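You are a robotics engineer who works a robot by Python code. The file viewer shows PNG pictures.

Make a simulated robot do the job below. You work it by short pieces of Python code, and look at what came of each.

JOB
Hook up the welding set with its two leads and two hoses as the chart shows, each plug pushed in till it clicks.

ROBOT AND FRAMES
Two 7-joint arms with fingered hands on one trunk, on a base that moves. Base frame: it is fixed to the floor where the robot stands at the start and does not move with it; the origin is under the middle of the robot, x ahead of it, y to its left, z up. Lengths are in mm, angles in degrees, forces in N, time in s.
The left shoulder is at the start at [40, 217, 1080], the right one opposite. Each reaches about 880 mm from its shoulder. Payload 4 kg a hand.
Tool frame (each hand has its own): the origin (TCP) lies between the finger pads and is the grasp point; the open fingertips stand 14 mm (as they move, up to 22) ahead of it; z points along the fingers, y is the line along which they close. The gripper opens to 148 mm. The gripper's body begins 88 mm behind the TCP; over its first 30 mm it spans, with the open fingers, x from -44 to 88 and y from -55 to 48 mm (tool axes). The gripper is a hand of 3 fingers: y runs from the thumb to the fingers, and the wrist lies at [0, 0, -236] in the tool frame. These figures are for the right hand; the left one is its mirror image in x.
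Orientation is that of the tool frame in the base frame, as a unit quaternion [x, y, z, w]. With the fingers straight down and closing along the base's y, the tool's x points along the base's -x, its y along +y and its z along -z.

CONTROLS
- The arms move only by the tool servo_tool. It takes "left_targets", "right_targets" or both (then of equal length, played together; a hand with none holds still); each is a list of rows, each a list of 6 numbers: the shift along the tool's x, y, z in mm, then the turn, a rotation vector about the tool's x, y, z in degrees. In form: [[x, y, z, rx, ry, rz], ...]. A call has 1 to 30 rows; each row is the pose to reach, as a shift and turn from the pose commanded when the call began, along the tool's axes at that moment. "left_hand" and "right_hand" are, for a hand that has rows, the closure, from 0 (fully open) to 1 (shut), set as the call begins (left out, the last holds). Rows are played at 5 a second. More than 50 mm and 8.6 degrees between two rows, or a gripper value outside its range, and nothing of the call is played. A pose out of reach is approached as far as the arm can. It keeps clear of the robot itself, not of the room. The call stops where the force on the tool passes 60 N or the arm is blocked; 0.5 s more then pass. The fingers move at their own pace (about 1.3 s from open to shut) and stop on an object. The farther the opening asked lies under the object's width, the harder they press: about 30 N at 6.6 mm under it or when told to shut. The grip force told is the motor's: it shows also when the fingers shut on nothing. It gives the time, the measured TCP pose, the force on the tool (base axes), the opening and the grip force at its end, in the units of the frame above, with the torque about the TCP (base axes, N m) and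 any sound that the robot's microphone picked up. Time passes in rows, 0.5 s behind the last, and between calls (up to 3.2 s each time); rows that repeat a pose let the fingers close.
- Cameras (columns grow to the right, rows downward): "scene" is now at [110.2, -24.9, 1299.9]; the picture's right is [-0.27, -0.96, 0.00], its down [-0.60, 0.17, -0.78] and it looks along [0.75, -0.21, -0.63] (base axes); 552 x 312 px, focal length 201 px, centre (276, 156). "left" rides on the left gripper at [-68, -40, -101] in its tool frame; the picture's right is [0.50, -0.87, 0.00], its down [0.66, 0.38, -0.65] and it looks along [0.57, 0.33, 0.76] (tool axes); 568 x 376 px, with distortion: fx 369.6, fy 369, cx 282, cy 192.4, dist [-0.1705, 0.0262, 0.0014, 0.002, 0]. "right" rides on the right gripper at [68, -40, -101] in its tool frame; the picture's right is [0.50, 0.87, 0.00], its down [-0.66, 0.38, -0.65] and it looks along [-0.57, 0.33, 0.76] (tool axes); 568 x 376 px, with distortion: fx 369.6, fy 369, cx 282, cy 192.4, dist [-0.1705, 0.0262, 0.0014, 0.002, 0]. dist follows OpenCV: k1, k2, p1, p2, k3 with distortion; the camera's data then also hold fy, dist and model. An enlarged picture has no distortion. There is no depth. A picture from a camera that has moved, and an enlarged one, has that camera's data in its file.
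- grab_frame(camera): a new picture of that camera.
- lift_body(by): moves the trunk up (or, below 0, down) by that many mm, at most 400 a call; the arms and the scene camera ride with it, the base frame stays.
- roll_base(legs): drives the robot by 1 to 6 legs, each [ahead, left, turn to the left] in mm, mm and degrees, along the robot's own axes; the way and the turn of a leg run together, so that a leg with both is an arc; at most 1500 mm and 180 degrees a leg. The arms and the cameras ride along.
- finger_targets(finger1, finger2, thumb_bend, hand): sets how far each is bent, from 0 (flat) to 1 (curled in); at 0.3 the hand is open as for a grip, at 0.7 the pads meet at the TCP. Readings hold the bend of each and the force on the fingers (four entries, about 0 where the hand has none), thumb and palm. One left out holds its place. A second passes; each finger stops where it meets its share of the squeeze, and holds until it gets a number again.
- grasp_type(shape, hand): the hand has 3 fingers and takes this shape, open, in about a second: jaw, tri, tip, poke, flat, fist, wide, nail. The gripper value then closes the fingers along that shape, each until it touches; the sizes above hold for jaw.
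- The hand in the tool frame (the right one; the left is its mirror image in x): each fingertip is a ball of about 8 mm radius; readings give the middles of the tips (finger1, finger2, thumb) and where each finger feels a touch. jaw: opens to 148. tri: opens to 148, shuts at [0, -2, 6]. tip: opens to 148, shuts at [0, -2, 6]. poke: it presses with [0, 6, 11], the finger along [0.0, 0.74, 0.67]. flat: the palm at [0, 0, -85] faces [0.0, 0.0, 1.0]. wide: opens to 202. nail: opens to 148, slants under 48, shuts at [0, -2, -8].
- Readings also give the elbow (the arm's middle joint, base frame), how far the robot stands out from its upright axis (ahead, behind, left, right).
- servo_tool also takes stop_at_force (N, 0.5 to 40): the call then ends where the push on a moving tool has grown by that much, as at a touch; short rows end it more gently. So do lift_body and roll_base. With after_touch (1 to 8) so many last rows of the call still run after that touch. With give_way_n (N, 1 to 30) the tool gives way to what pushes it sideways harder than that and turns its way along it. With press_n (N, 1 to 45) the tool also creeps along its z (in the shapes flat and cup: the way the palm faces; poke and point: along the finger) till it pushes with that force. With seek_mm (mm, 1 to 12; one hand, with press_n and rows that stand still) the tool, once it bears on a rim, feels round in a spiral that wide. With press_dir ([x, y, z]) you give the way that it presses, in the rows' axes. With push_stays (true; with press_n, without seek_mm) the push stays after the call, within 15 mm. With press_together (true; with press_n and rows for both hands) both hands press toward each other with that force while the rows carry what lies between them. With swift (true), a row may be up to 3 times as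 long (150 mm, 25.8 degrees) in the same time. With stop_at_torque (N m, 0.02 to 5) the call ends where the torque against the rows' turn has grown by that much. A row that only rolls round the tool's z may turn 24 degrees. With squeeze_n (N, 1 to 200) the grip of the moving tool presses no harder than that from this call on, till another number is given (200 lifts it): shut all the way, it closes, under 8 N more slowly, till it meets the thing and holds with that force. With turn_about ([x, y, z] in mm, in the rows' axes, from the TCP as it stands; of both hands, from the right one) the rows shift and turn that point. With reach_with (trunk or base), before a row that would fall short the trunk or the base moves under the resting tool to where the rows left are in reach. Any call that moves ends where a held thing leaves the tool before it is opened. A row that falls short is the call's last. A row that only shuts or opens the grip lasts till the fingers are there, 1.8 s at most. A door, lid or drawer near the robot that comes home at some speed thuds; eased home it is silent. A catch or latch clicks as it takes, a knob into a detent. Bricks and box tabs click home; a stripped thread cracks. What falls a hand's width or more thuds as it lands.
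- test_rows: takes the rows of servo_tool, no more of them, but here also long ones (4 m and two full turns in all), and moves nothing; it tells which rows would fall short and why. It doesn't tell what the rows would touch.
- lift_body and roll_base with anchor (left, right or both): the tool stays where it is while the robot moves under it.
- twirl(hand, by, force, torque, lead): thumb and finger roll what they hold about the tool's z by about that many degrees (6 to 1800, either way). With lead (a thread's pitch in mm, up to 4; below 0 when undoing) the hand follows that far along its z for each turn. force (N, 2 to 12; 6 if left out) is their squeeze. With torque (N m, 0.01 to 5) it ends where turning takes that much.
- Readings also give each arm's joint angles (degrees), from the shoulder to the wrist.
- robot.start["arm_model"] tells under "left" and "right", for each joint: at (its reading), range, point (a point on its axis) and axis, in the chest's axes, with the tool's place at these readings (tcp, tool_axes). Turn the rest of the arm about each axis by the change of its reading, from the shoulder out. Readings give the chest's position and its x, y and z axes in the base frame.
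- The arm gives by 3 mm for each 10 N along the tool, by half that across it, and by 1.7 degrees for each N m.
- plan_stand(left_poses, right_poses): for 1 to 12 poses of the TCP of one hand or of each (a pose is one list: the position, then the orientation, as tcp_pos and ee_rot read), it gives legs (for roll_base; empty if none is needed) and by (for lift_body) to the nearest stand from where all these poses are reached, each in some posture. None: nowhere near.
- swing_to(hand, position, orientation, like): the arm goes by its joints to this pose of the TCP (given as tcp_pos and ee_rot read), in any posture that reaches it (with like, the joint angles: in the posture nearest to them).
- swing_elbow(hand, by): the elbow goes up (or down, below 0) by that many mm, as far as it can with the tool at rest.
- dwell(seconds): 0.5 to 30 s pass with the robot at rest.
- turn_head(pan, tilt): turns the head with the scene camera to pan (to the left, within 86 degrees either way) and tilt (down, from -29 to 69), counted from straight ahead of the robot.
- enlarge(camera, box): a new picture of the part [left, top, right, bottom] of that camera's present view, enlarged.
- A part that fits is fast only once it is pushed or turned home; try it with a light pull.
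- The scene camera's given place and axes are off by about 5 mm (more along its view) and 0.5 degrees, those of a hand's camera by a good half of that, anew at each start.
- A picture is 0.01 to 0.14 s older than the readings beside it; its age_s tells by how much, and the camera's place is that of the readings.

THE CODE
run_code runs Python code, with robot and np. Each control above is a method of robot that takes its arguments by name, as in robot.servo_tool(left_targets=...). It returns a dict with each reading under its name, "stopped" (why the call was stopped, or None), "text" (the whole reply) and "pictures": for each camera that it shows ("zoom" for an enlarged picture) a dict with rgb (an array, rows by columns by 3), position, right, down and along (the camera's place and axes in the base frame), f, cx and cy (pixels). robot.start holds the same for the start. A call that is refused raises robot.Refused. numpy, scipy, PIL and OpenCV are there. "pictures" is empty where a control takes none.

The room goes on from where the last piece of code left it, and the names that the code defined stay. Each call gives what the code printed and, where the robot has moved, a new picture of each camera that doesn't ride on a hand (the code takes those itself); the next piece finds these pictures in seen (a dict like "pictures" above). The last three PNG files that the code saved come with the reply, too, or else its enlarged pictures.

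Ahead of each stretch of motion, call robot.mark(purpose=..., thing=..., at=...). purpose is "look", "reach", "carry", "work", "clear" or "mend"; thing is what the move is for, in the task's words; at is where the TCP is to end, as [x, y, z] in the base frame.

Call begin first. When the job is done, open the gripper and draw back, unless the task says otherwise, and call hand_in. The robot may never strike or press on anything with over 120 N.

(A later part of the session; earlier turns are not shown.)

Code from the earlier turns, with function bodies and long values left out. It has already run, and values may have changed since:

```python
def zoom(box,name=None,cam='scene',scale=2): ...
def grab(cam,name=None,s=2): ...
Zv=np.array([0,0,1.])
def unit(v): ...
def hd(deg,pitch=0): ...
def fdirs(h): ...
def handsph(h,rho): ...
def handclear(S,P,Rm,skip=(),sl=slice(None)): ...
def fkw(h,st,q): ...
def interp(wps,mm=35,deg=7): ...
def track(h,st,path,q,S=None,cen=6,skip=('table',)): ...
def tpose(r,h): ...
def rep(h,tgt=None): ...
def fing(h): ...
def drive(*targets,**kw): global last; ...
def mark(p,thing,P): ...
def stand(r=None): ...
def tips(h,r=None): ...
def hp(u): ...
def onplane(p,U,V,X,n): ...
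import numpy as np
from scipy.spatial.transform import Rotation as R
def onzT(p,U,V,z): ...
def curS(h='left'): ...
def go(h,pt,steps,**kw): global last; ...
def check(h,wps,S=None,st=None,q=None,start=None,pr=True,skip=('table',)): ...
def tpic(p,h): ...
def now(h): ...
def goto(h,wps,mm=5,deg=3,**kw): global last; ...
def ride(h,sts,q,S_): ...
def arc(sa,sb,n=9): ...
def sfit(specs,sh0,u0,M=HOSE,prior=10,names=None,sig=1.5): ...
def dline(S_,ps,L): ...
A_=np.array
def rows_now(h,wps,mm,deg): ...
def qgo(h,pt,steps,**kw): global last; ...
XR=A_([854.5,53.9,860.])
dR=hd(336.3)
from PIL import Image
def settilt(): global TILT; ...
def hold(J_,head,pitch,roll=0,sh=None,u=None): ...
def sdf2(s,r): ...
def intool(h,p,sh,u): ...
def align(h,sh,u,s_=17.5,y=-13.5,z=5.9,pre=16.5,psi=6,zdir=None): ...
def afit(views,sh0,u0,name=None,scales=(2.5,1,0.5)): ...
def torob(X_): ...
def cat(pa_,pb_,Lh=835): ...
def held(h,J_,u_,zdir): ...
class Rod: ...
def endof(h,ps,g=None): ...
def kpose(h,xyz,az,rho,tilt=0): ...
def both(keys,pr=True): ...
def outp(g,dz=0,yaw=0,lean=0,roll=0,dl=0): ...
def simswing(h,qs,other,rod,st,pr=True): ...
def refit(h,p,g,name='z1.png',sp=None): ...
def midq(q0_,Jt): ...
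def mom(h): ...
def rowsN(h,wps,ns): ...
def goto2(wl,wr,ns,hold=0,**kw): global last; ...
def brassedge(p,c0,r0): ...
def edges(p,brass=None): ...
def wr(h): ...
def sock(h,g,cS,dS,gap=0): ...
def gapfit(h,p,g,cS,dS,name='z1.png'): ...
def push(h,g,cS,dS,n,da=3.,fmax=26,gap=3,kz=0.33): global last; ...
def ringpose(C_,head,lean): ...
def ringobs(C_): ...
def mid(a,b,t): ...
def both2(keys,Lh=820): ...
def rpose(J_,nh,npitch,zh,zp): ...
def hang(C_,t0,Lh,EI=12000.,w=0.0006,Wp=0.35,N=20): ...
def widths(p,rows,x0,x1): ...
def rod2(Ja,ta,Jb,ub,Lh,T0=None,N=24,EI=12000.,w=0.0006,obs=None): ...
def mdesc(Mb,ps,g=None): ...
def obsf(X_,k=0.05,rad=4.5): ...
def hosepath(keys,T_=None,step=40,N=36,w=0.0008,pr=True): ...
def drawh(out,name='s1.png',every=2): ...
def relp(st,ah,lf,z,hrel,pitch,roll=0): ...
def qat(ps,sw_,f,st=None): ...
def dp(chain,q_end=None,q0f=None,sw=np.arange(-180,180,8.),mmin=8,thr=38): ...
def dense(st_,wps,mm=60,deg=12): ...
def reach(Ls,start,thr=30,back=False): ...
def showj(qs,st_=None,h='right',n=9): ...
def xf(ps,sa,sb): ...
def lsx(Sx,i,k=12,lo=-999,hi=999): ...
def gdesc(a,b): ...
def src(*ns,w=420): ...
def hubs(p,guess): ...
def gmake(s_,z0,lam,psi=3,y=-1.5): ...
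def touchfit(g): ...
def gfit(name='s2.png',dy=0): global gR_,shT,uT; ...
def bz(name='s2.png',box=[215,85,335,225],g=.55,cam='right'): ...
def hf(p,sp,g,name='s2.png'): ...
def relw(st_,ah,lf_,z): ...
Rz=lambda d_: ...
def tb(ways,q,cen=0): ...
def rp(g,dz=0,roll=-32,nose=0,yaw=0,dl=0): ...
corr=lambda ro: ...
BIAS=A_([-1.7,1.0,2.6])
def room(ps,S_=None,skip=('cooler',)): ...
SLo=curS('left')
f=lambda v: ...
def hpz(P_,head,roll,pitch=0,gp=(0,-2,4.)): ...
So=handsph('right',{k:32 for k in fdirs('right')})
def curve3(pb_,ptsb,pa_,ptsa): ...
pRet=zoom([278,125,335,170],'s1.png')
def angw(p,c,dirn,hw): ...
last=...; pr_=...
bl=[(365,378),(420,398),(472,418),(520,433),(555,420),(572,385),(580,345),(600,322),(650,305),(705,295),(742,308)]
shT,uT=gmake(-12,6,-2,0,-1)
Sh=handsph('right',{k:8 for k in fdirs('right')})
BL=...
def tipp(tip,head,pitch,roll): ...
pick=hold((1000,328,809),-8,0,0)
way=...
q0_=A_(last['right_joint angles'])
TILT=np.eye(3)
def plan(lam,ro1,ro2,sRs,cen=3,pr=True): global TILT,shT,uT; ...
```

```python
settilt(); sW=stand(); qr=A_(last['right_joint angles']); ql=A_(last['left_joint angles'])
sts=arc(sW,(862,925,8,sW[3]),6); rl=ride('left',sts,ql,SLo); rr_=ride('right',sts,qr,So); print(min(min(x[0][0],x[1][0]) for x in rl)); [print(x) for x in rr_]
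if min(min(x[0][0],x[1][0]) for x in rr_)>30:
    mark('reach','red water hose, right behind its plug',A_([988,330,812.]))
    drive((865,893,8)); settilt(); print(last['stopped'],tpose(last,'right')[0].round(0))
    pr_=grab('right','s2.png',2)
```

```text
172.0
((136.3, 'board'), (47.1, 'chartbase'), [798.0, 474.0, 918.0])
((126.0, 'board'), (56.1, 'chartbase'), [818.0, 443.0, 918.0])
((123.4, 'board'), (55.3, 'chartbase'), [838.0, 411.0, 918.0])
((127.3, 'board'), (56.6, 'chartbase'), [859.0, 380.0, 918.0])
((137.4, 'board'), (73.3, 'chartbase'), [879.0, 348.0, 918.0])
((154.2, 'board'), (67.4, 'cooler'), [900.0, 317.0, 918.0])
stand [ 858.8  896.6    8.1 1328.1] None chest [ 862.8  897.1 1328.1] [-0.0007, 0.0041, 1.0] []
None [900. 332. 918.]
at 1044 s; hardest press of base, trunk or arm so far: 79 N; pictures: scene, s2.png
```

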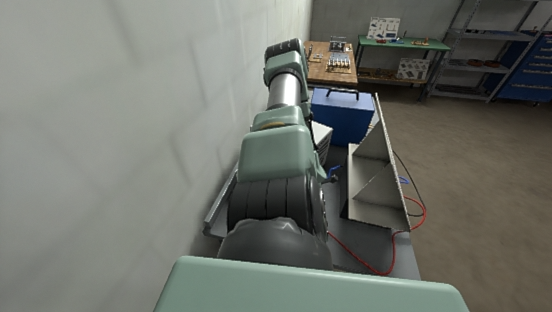

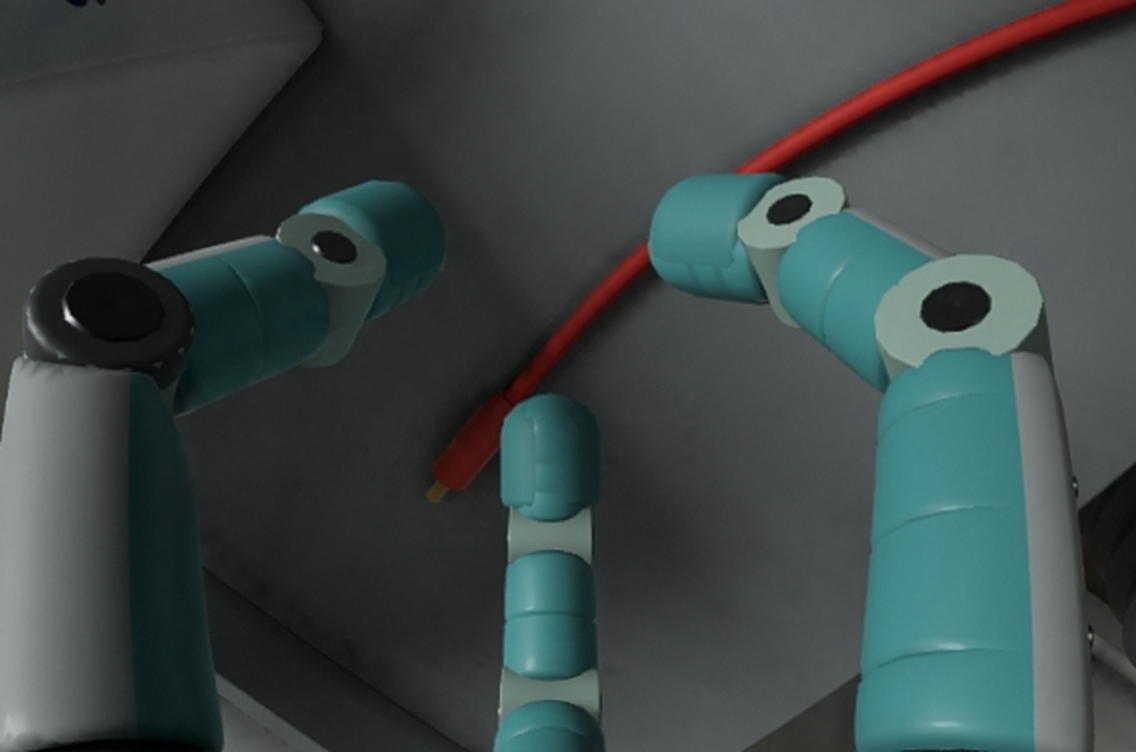

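```python
ph=zoom([190,165,290,265],None,'right'); J_,T_=onzT(pr_,512,398,809),onzT(pr_,434,497,809); u=unit(T_-J_); print(J_.round(1),hp(u),np.linalg.norm(T_-J_))
sh,u=afit([ph],J_+48*u,u,'s1.png'); J_=sh-48*u; print(J_.round(1),hp(u))
shT,uT=gmake(-12,6,9,0,-1); Jg=A_([*onzT(pr_,512,398,809)[:2],809]); hg=hp(u)[0]
pick=hold(Jg,hg,0,0); pre=(pick[0]+32*Zv,pick[1]); S21=handsph('right',{k:21 for k in fdirs('right')})
o=check('right',[pre,pick],S=S21,skip=('table',)); print(robot.test_rows(right_targets=rows_now('right',[pre,pick],50,8))['text'][:120])
if o['ok']:
    mark('reach','red water hose, right behind its plug',pick[0]); goto('right',[pre],mm=12,deg=3,hold=1,right_hand=0.8)
    ph=zoom([190,50,380,250],None,'right'); sh,u=afit([ph],sh,u,'s2.png'); intool('right',ph,sh,u)
```

```text
[999.7 323.4 809. ] (354.2, 0.0) 67.33675090540974
afit inliers 103 rms 0.26
[1004.1  323.7  802.6] (353.5, 6.7)
check {'err': 0.2, 'arm': (84.0, 'cooler', 12, 10), 'hand': (72.9, 'cooler', 18, 4), 'marg': 16} [  3.  94. -99. 102. -49. -20.  72.] sw -174
every row is in reach
right fingertips at the last pose, as now bent (base frame): [[1024.0, 9.0, 806.0], [1069.0, -11.0
right stop None t 1047.0 P [989.3 324.8 846.9] F [-0.1 -0.4 -1.3] T [-0. -0.  0.] q [  2. 100. -98. 108. -48. -20.  70.] sw -174 elbow [ 981.  321. 1358.] 
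  >> right joints allow a turn about the tool's z of: [240.0, -270.0]
  >> hardest press of base, trunk or arm so far: 79 N
  >> stops so far: 2
right tips [[19.8, 10.9, 6.6], [-18.2, 10.6, 6.1], [1.2, -22.2, 5.6]] bend [0.62, 0.62, 0.62] ff [0.0, 0.1, 0.1, 0.0, 0.0, 0.0] w 29.9 gf 0.0
afit inliers 105 rms 0.26
sh [1050.2  318.2  811.5] (353.5, 5.3) J [1002.7  323.6  807.1] | tool: s -7.0 y 1.0 z 43.9 yaw -0.2 prelean 3.9
at 1047 s; hardest press of base, trunk or arm so far: 79 N; pictures: scene, s1.png, s2.png
```

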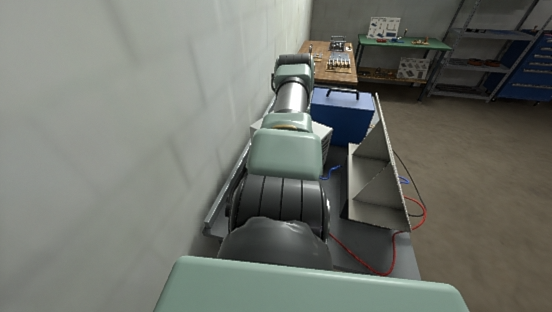

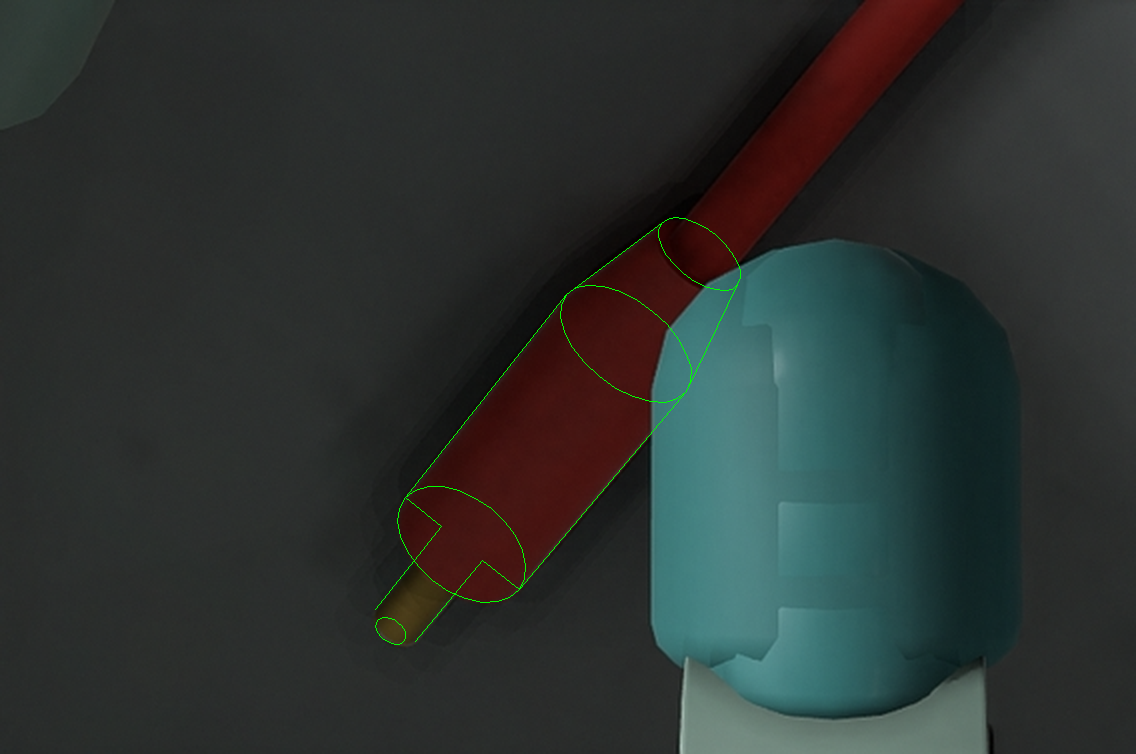

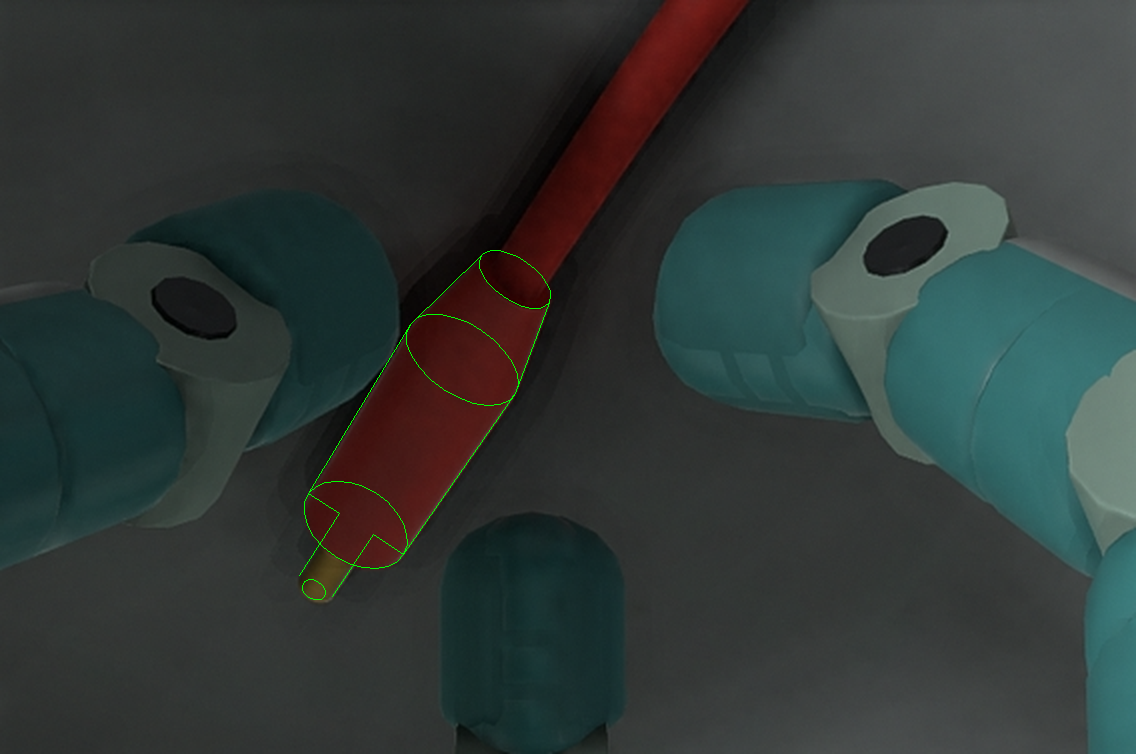

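```python
pick=align('right',sh,u,s_=-14.7,y=0,z=11.5,pre=3.5,psi=0,zdir=-Zv); print(pick[0].round(1),np.round(pick[0]+np.array(last['right_fingertips'])@pick[1].T,1).tolist())
goto('right',[(pick[0]+9*Zv,pick[1])],mm=6,deg=2)
goto('right',[(pick[0]-1*Zv,pick[1])],mm=1.3,deg=2,stop_at_force=3); print(np.round(tips('right'),1).tolist(),wr('right')[0].round(1))
ph=zoom([190,50,380,300],None,'right'); sh,u=afit([ph],sh,u,'s2.png'); intool('right',ph,sh,u)
```

```text
[986.4 325.5 817.1] [[969.2, 338.4, 807.5], [1006.4, 333.8, 813.8], [983.5, 303.4, 811.3]]
right stop None t 1048.1 P [985.4 325.8 824.7] F [ 0.6 -0.4  0.4] T [-0. -0.  0.] q [  2.  96. -98. 104. -48. -20.  71.] sw -173 elbow [ 985.  317. 1336.] 
  >> right joints allow a turn about the tool's z of: [160.0, -250.0]
  >> hardest press of base, trunk or arm so far: 79 N
  >> stops so far: 2
right tips [[19.8, 10.9, 6.6], [-18.2, 10.6, 6.1], [1.2, -22.2, 5.6]] bend [0.62, 0.62, 0.62] ff [0.0, 0.0, 0.0, 0.1, 0.0, 0.0] w 29.9 gf 0.0
right stop stopped in row 8 (right hand): the force on the tool changed by as much as was asked; the commanded pose now lies on the row's line, as far along as the tool got t 1050.2 P [985.9 326.2 818.1] F [ 0.7 -0.3  1.9] T [ 0.   0.1 -0. ] q [  2.  95. -98. 104. -48. -20.  71.] sw -173 elbow [ 984.  321. 1327.] 
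  >> right_touch: [[21.3, 6.6, 15.1], -, -]
  >> right joints allow a turn about the tool's z of: [140.0, -250.0]
  >> hardest press of base, trunk or arm so far: 79 N
  >> stops so far: 2
  >> stopped in row 8 (right hand): the force on the tool changed by as much as was asked; the commanded pose now lies on the row's line, as far along as the tool got
right tips [[19.0, 10.6, 6.0], [-18.2, 10.6, 6.1], [1.2, -22.2, 5.6]] bend [0.62, 0.62, 0.62] ff [1.1, 0.0, 0.1, 0.0, 0.0, 0.0] w 29.6 gf 0.0
[[969.3, 338.8, 809.4], [1005.9, 334.6, 814.7], [983.0, 304.2, 812.3]] [ 0.7 -0.3  1.9]
afit inliers 80 rms 0.30
sh [1050.5  317.6  810.3] (352.7, 7.2) J [1003.2  323.7  804.3] | tool: s -15.2 y -0.0 z 16.3 yaw 0.6 prelean 1.3
at 1050 s; hardest press of base, trunk or arm so far: 79 N; pictures: scene, s2.png
```

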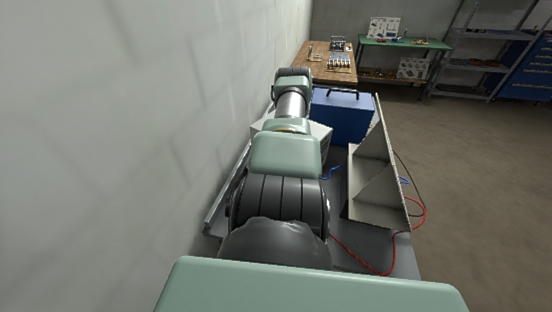

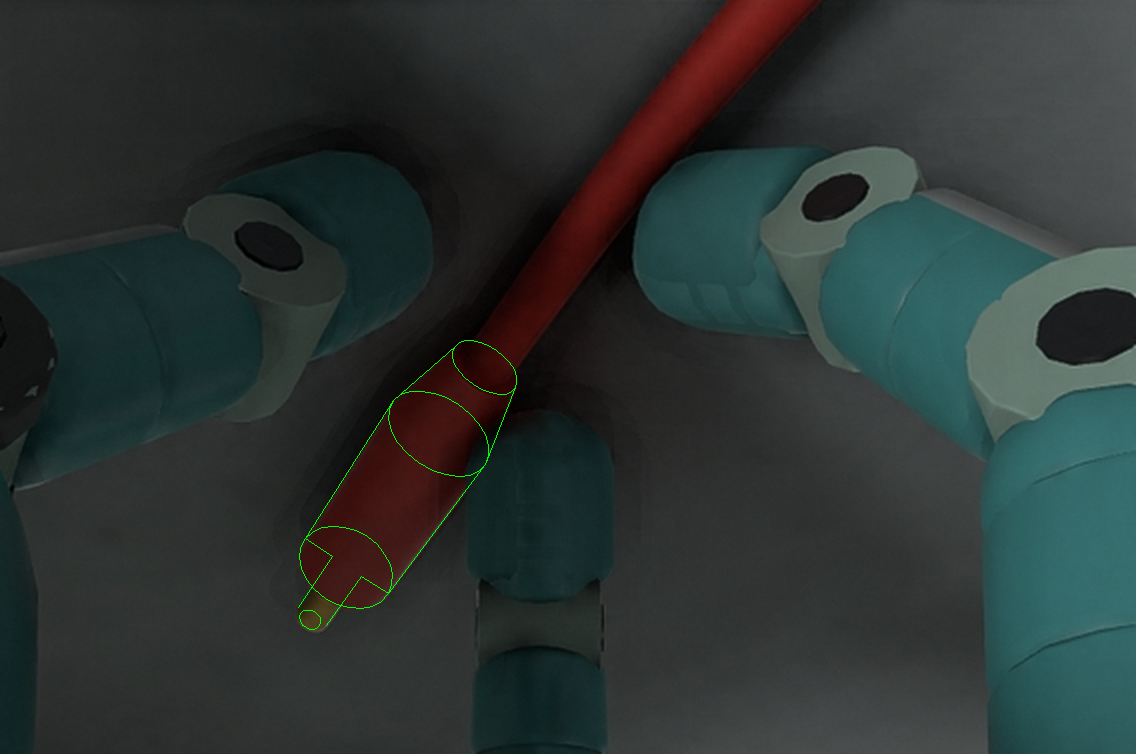

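```python
P0,R0=now('right'); lA=np.cross(Zv,hd(hg)); Q=R.from_rotvec(lA*np.radians(1.5)).as_matrix()
tg=(P0-3.3*Zv,Q@R0); print(hp(tg[1][:,2]),hp(R0[:,2]))
rows=rows_now('right',[tg],1.2,1); last=robot.servo_tool(right_targets=rows+[rows[-1]]*5,right_hand=1.0,squeeze_n=25); rep('right'); fing('right'); print(np.round(tips('right'),1).tolist(),wr('right')[0].round(1))
pC_=bz('s2.png',[190,50,380,300])
```

```text
(354.9, -83.0) (354.6, -81.5)
right stop None t 1052.3 P [985.6 325.5 815.5] F [-0.8 -0.2  5.2] T [-0.  0.  0.] q [  2.  95. -97. 103. -45. -18.  67.] sw -174 elbow [ 984.  321. 1327.] 
  >> left_mean force: [-0.11, 0.15, -0.28]
  >> right_mean force: [-1.12, 1.21, 6.61]
  >> right_touch: [-, -, [5.2, -11.1, 16.3]]
  >> right joints allow a turn about the tool's z of: [150.0, -250.0]
  >> hardest press of base, trunk or arm so far: 79 N
  >> stops so far: 2
right tips [[3.2, 3.8, 3.0], [-6.7, 4.2, 7.0], [-0.8, -9.5, 6.5]] bend [0.72, 0.7, 0.7] ff [0.1, 0.1, 0.1, 0.0, 1.7, 0.0] w 0.3 gf 24.7
[[983.2, 329.6, 812.1], [993.5, 328.8, 809.4], [986.1, 315.9, 809.2]] [-1.5  0.8  6.6]
at 1052 s; hardest press of base, trunk or arm so far: 79 N; pictures: scene, s2.png
```

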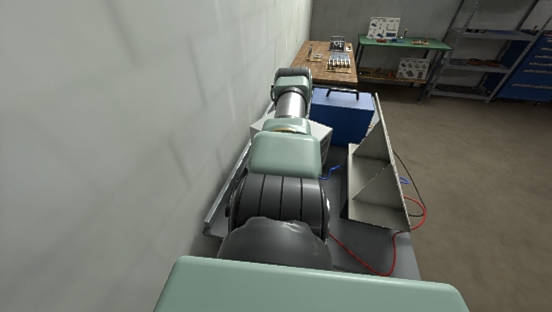

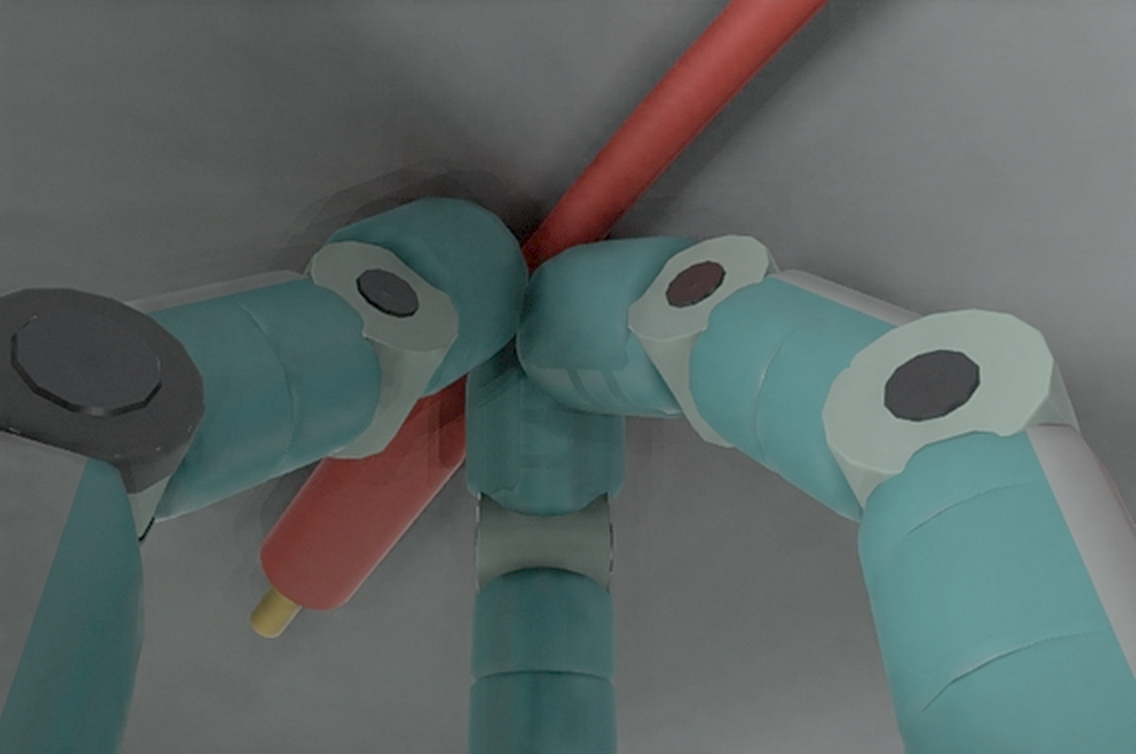

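```python
P0,R0=now('right'); mark('carry','red water hose plug to COOLER RETURN',P0+25*Zv)
goto('right',[(P0+25*Zv,R0)],mm=6,hold=1); print(wr('right')[0].round(1))
pC_=bz('s2.png',[190,50,380,300])
```

```text
right stop None t 1053.9 P [986.7 324.8 841.2] F [ 0.  -0.1  0.2] T [-0.  0.  0.] q [  2.  99. -97. 107. -46. -17.  68.] sw -175 elbow [ 981.  319. 1352.] 
  >> right joints allow a turn about the tool's z of: [240.0, -270.0]
  >> hardest press of base, trunk or arm so far: 79 N
  >> stops so far: 2
right tips [[0.6, 3.3, 2.9], [-5.9, 5.0, 6.9], [0.2, -12.0, 7.0]] bend [0.73, 0.7, 0.7] ff [0.1, 0.1, 0.0, 0.0, 0.0, 0.1] w 0.0 gf 10.9
[ 0.  -0.1  0.2]
at 1054 s; hardest press of base, trunk or arm so far: 79 N; pictures: scene, s2.png
```

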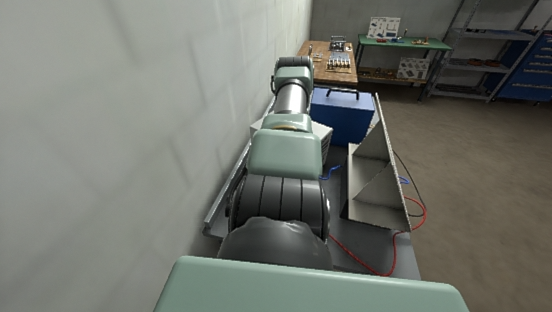

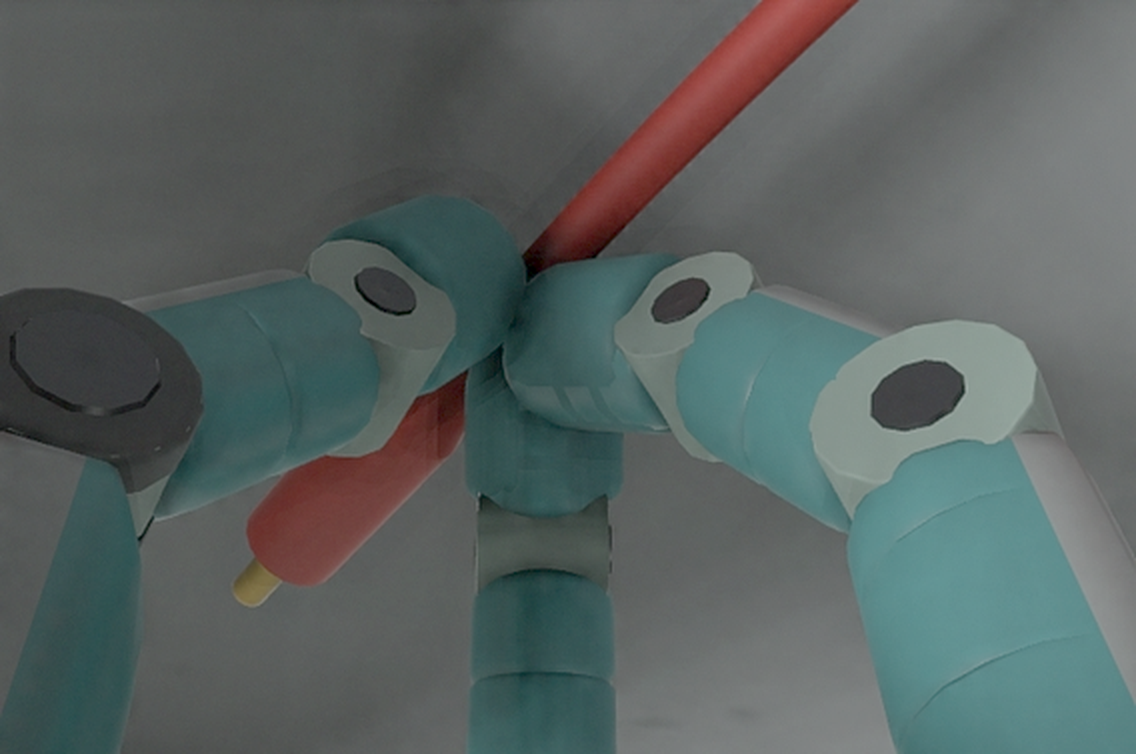

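```python
pC_=bz('s1.png',[198,170,278,262]); P_,R_=tpic(pC_,'right'); g0=gmake(-14,13.5,7,9,-1)
BR=True; a,b=afit([pC_],P_+R_@g0[0],R_@g0[1],'s2.png'); BR=False; gH=intool('right',pC_,a,b)
```

```text
afit inliers 75 rms 0.33
sh [1048.8  307.8  833.3] (345.3, 5.7) J [1002.6  319.9  828.5] | tool: s -15.3 y -1.2 z 16.4 yaw 8.2 prelean 1.6
at 1054 s; hardest press of base, trunk or arm so far: 79 N; pictures: s1.png, s2.png
```

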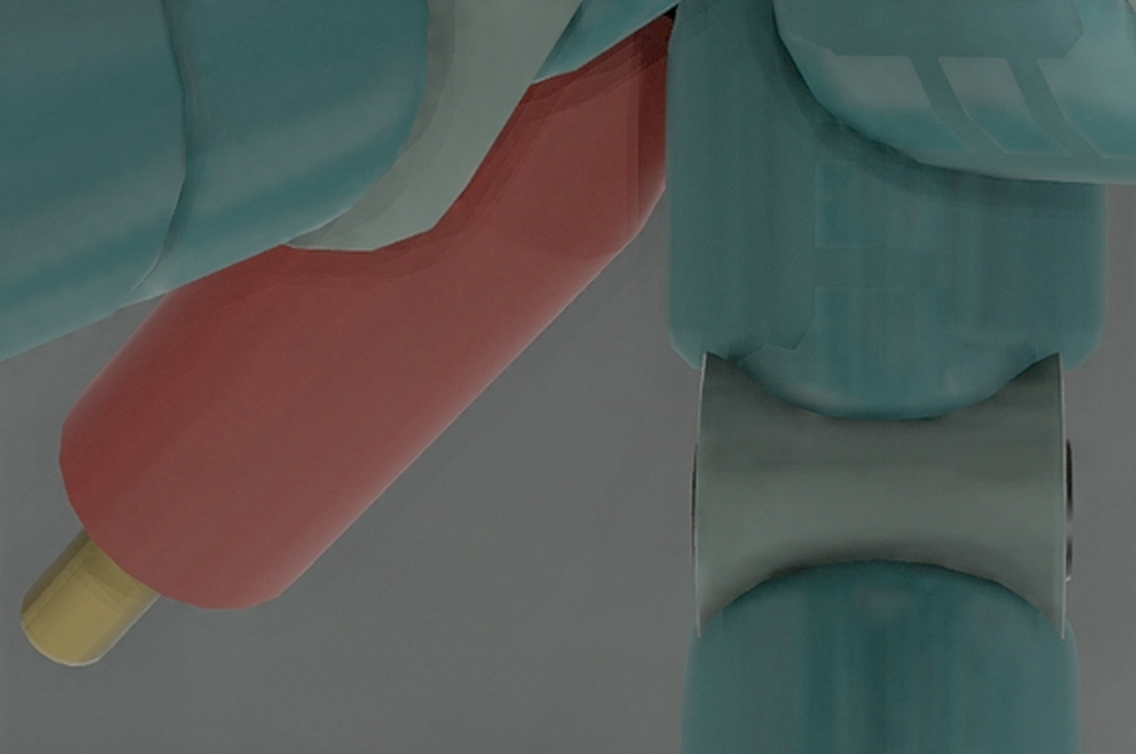

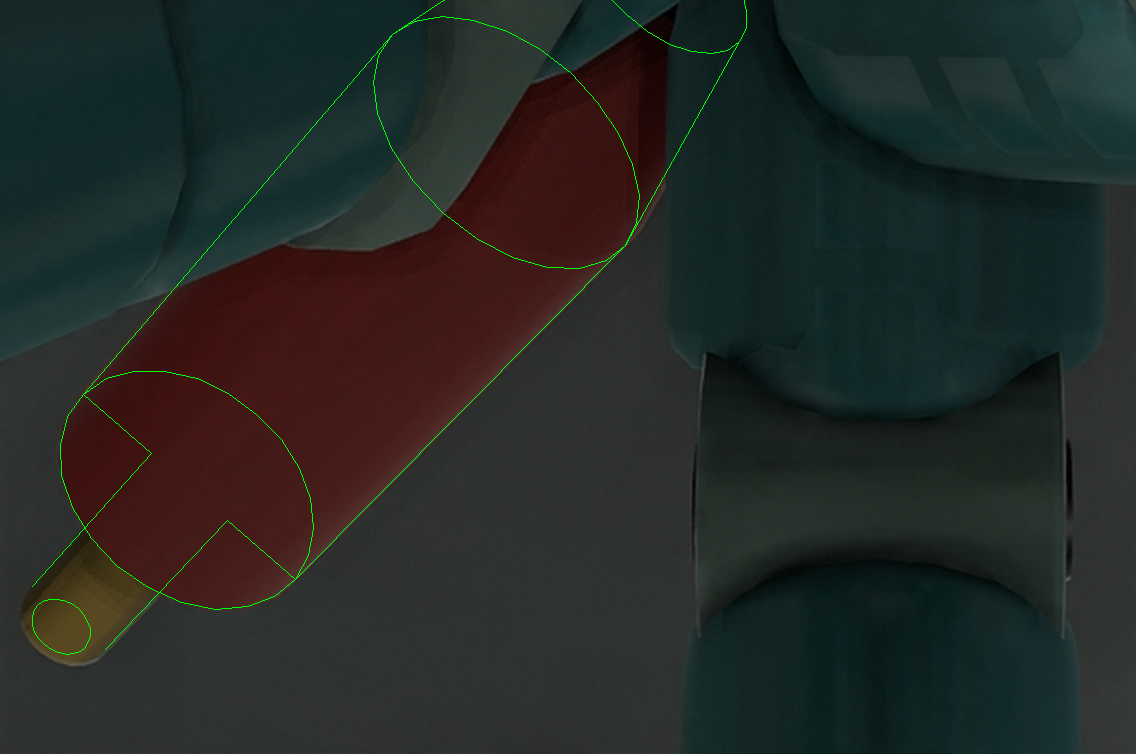

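```python
def mkway(g,ro1=-18,ro2=-25):
    global shT,uT
    shT,uT=g[0]-BIAS,g[1]
    return [hold((960,305,870),-25,4,-10),hold((895,275,905),-42,4,ro1),hold((835,195,912),-55,4,ro1),hold((808,125,898),-50,2,ro2),tipp(XR-7*dR+4*Zv,-38,0,ro2),rp(16,0,ro2,yaw=-8),rp(7,0,ro2),rp(0,0,ro2)]
Sh=curS('right'); settilt()
for r1,r2 in ((-18,-25),(-18,-35)):
    way=mkway(gH,r1,r2); print([room(w,Sh) for w in way]); q=A_(last['right_joint angles']); ps=now('right'); out=[]
    for w in way:
        o=track('right',stand(),interp([ps,w],15,5),q,S=Sh,cen=3); q=o['q'][-1]; ps=w; out.append('m%d a%d%s q6 %d'%(o['marg'],o['arm'][0],o['arm'][1][:2],q[5])+('!' if o['err']>1 else ''))
    print(out,q.round(0))
way=mkway(gH); o=check('right',way[:2],skip=())
if o['ok'] and o['hand'][0]>15:
    mark('carry','red water hose plug to COOLER RETURN',way[1][0]); goto('right',way[:2],mm=11,deg=3.5,hold=1)
    pC_=bz('s2.png',[190,50,380,300]); pz=zoom([285,120,445,300],'s1.png')
```

```text
['65table7/face70', '81ribL32/face71', '55torch16/face24', '31torch16/face16', '20torch4/face24', '16torch4/face25', '13torch4/face27', '19torch4/face20']
['m26 a103co q6 -31', 'm23 a139co q6 -34', 'm26 a100co q6 -11', 'm25 a64co q6 -3', 'm3 a43co q6 -15', 'm8 a44co q6 -20', 'm13 a47co q6 -27', 'm18 a45co q6 -25'] [   1.   87. -129.   68.  -72.  -26.  121.]
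['65table7/face70', '81ribL32/face71', '55torch16/face24', '35torch16/face8', '24torch4/face18', '19torch4/face23', '15torch4/face27', '22torch4/face20']
['m26 a103co q6 -31', 'm23 a139co q6 -34', 'm26 a100co q6 -11', 'm17 a40co q6 -13', 'm19 a21co q6 -15', 'm27 a24co q6 -19', 'm28 a32co q6 -23', 'm30 a31co q6 -22'] [-36.  89. -82.  76. -20. -23.  63.]
check {'err': 0.3, 'arm': (103.6, 'cooler', 12, 0), 'hand': (35.0, 'table', 14, 0), 'marg': 23} [-13. 107. -93. 121.  -0. -34.  61.] sw -163
right stop None t 1056.8 P [889.1 290.6 913.3] F [-1.   0.1 -0.6] T [ 0. -0.  0.] q [-12. 107. -94. 121.   0. -35.  61.] sw -163 elbow [ 998.  332. 1403.] 
  >> right joints allow a turn about the tool's z of: [200.0, -270.0]
  >> hardest press of base, trunk or arm so far: 79 N
  >> stops so far: 2
right tips [[0.6, 3.3, 2.9], [-5.9, 5.0, 6.9], [0.2, -12.0, 7.0]] bend [0.73, 0.7, 0.7] ff [0.0, 0.0, 0.0, 0.1, 0.0, 0.0] w 0.0 gf 10.9
at 1057 s; hardest press of base, trunk or arm so far: 79 N; pictures: scene, s2.png, s1.png
```

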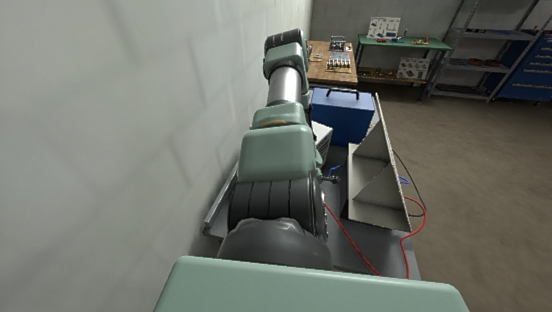

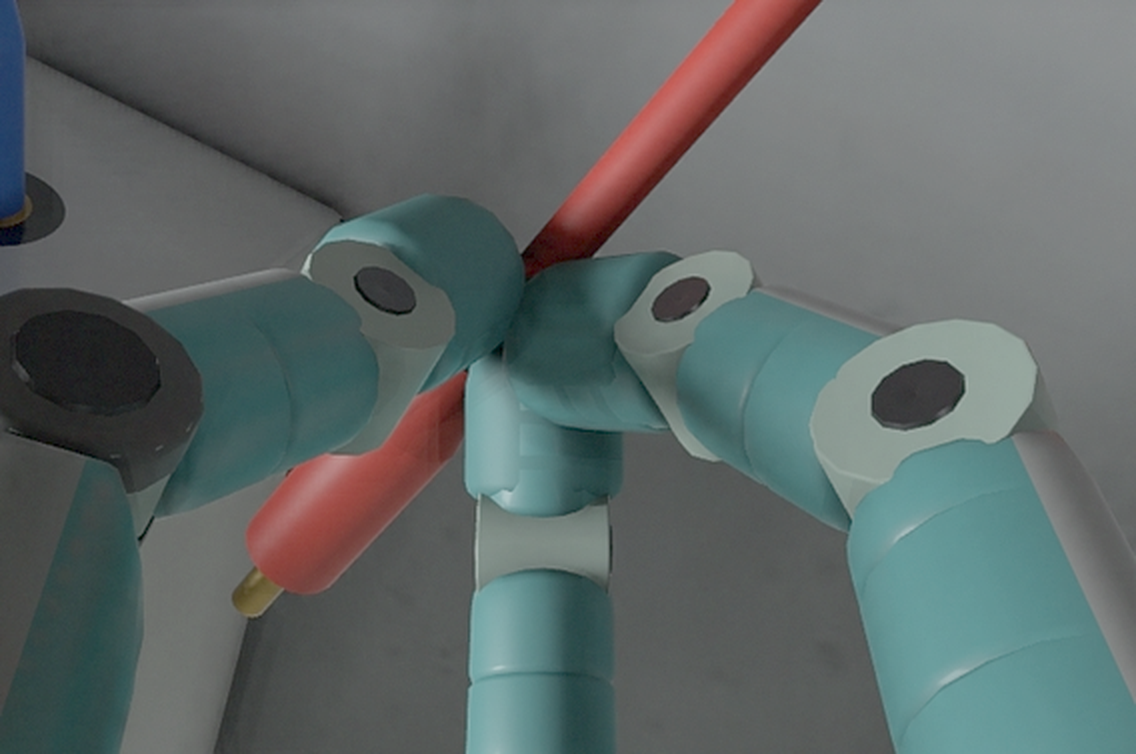

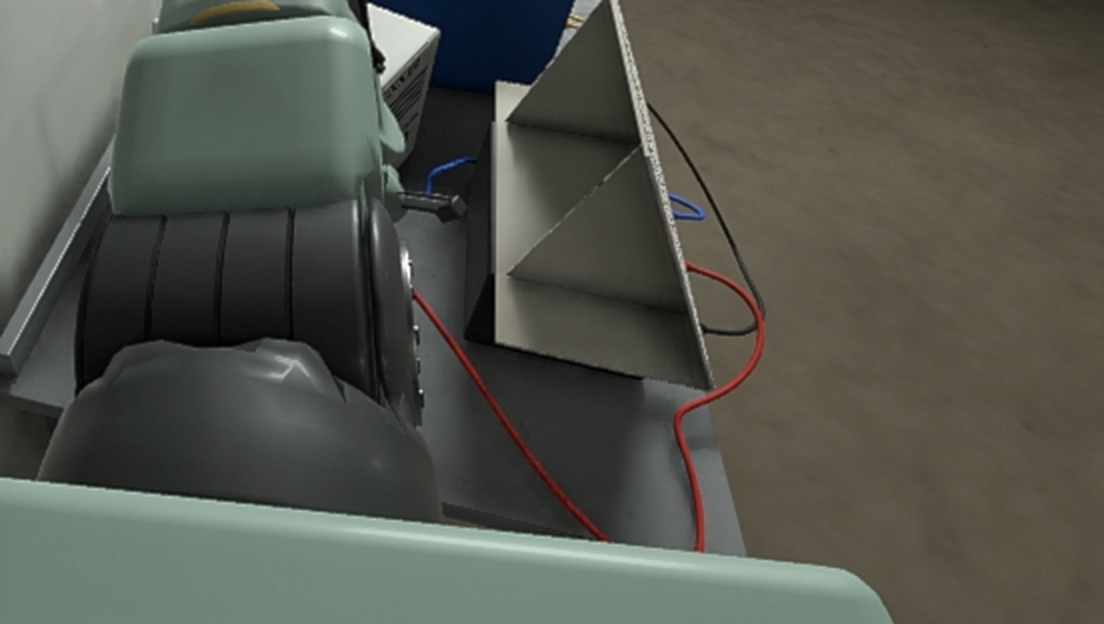

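```python
import inspect
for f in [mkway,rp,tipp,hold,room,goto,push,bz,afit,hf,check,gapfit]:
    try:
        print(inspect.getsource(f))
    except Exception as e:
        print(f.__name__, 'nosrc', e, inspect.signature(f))
print(last['text'][:1500])
```

```text
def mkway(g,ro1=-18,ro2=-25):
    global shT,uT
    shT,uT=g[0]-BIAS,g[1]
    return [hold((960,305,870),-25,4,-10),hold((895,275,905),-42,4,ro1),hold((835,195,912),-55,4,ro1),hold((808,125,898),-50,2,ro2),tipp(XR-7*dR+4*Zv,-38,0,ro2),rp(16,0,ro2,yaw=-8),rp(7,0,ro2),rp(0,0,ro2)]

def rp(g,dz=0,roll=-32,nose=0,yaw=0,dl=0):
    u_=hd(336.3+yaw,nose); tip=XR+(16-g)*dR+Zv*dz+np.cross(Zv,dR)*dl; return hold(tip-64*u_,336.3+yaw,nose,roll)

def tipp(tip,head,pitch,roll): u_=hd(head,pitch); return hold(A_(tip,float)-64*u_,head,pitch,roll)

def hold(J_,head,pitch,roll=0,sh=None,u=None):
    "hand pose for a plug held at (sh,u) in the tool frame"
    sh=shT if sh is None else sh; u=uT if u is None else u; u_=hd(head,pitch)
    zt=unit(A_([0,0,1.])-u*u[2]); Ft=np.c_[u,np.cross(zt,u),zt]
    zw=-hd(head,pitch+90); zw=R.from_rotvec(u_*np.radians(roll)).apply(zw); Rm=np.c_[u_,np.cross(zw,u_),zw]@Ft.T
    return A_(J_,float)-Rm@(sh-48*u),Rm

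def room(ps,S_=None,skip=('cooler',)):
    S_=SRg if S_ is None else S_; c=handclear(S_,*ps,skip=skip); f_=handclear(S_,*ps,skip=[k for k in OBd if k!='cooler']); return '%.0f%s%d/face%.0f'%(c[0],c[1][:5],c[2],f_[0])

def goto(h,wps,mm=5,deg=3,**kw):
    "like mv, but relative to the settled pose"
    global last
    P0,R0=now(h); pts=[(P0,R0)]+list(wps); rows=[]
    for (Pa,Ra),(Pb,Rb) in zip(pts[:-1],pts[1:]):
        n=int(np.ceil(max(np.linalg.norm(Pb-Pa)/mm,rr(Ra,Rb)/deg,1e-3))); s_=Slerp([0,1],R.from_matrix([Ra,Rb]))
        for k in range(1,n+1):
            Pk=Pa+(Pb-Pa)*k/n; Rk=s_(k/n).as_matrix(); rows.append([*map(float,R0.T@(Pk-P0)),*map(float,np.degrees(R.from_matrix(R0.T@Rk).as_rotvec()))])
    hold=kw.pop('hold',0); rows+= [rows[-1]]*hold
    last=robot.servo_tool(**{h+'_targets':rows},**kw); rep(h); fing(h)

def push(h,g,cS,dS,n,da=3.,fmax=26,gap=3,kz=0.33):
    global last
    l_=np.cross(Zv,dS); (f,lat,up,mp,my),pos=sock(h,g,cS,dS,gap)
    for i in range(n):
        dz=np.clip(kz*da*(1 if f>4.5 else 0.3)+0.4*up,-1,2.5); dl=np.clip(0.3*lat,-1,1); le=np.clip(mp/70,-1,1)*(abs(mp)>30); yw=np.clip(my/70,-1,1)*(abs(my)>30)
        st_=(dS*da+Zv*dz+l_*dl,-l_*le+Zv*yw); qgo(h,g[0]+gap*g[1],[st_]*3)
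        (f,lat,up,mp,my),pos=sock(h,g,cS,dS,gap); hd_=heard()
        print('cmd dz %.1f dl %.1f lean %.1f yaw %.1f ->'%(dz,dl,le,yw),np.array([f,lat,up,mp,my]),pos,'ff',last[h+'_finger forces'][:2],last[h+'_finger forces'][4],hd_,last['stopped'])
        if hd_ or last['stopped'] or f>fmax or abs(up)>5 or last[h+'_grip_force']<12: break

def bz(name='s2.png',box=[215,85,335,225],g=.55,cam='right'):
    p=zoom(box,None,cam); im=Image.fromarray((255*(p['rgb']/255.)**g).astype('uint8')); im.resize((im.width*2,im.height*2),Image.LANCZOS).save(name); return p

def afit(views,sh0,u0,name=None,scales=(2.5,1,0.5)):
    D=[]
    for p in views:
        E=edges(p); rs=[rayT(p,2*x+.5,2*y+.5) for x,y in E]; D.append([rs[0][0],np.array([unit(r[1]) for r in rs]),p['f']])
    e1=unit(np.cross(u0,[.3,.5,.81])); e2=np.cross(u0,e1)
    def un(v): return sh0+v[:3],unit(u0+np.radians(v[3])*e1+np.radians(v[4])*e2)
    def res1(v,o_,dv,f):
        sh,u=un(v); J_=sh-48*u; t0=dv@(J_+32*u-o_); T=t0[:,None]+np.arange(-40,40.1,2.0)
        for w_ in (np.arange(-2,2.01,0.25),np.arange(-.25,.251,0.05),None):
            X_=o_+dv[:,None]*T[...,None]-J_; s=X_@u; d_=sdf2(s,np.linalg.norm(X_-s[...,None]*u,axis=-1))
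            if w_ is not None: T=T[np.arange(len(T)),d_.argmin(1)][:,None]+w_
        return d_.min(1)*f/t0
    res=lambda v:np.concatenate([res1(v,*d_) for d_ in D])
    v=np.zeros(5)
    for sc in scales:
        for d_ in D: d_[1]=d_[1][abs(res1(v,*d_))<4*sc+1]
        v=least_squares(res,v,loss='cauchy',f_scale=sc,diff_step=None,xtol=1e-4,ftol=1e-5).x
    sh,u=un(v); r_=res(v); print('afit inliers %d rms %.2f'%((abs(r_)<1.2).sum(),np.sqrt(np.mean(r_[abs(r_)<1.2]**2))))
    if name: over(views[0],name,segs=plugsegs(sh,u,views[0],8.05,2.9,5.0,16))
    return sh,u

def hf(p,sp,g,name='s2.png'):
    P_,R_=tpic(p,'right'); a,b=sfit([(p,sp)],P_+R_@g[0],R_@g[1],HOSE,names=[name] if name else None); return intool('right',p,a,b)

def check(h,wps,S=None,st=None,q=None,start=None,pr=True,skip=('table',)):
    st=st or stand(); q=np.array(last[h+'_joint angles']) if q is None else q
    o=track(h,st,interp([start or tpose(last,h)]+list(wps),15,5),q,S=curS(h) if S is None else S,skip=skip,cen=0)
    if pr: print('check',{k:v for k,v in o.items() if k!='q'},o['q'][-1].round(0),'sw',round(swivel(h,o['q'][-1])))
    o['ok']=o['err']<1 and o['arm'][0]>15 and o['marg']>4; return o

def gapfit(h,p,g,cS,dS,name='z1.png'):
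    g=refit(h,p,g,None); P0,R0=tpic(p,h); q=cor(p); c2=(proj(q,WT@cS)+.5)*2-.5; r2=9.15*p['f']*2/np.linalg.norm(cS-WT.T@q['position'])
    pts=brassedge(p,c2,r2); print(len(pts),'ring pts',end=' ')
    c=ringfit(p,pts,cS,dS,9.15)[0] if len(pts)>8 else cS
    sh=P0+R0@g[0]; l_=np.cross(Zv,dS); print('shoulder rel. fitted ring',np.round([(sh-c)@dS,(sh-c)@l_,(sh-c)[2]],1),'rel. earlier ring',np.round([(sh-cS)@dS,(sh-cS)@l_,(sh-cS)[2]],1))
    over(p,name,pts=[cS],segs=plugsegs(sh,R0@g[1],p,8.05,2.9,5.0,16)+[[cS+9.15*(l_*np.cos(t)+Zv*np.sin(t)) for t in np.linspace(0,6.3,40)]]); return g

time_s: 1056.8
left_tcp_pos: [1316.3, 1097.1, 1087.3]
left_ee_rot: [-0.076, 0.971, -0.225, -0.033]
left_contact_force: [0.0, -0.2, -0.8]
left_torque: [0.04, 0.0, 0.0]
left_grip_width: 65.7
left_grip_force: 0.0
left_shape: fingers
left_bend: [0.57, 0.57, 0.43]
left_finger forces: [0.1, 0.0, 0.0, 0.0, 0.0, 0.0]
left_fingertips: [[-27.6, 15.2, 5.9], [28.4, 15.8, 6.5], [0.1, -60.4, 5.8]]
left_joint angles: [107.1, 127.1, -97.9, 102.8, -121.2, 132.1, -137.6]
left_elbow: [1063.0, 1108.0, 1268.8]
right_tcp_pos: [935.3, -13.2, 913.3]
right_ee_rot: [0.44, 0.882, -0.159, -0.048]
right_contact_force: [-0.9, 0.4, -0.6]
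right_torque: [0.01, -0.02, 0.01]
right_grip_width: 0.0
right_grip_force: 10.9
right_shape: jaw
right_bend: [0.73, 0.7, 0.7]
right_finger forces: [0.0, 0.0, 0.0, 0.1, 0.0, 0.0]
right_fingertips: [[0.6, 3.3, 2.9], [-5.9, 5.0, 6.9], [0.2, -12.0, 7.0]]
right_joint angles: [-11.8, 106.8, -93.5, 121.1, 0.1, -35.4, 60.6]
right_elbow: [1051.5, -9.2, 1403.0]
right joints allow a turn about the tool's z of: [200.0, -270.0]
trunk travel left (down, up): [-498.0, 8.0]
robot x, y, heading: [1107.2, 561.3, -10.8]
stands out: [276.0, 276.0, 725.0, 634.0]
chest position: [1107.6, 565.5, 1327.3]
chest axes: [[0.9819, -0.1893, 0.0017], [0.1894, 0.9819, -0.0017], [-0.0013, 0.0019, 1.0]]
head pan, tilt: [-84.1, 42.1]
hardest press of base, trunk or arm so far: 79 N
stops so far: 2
at 1057 s; hardest press of base, trunk or arm so far: 79 N; pictures: none, as the robot has not moved
```

```python
p=grab('right') 
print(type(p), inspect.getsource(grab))
Image.fromarray(p['rgb']).resize((1136,752),Image.LANCZOS).save('s1.png')
ps=grab('scene'); Image.fromarray(ps['rgb']).resize((1104,624),Image.LANCZOS).save('s3.png')
pz=bz('s2.png',[190,50,380,300])
print(gH,shT,uT, now('right'))
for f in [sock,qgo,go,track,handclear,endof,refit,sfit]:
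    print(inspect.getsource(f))
```

```text
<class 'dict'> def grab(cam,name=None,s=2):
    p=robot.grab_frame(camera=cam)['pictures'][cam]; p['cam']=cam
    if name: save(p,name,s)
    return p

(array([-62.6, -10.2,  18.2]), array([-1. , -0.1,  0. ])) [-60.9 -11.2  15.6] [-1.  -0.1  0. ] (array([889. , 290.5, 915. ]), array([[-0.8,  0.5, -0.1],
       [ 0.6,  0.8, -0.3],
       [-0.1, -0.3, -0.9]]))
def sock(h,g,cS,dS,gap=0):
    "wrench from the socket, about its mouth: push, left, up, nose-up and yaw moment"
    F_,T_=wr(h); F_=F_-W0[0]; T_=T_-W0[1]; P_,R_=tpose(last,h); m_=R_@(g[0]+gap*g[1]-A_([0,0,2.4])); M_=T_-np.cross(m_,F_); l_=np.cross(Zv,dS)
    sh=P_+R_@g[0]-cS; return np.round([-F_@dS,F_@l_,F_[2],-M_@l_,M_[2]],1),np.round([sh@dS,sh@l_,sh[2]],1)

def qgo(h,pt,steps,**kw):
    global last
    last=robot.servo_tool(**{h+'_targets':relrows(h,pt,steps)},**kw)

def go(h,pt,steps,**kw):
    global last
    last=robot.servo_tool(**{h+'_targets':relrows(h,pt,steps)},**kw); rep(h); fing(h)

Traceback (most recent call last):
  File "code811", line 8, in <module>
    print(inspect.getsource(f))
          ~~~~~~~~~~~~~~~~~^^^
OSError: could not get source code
at 1057 s; hardest press of base, trunk or arm so far: 79 N; pictures: s1.png, s3.png, s2.png
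```

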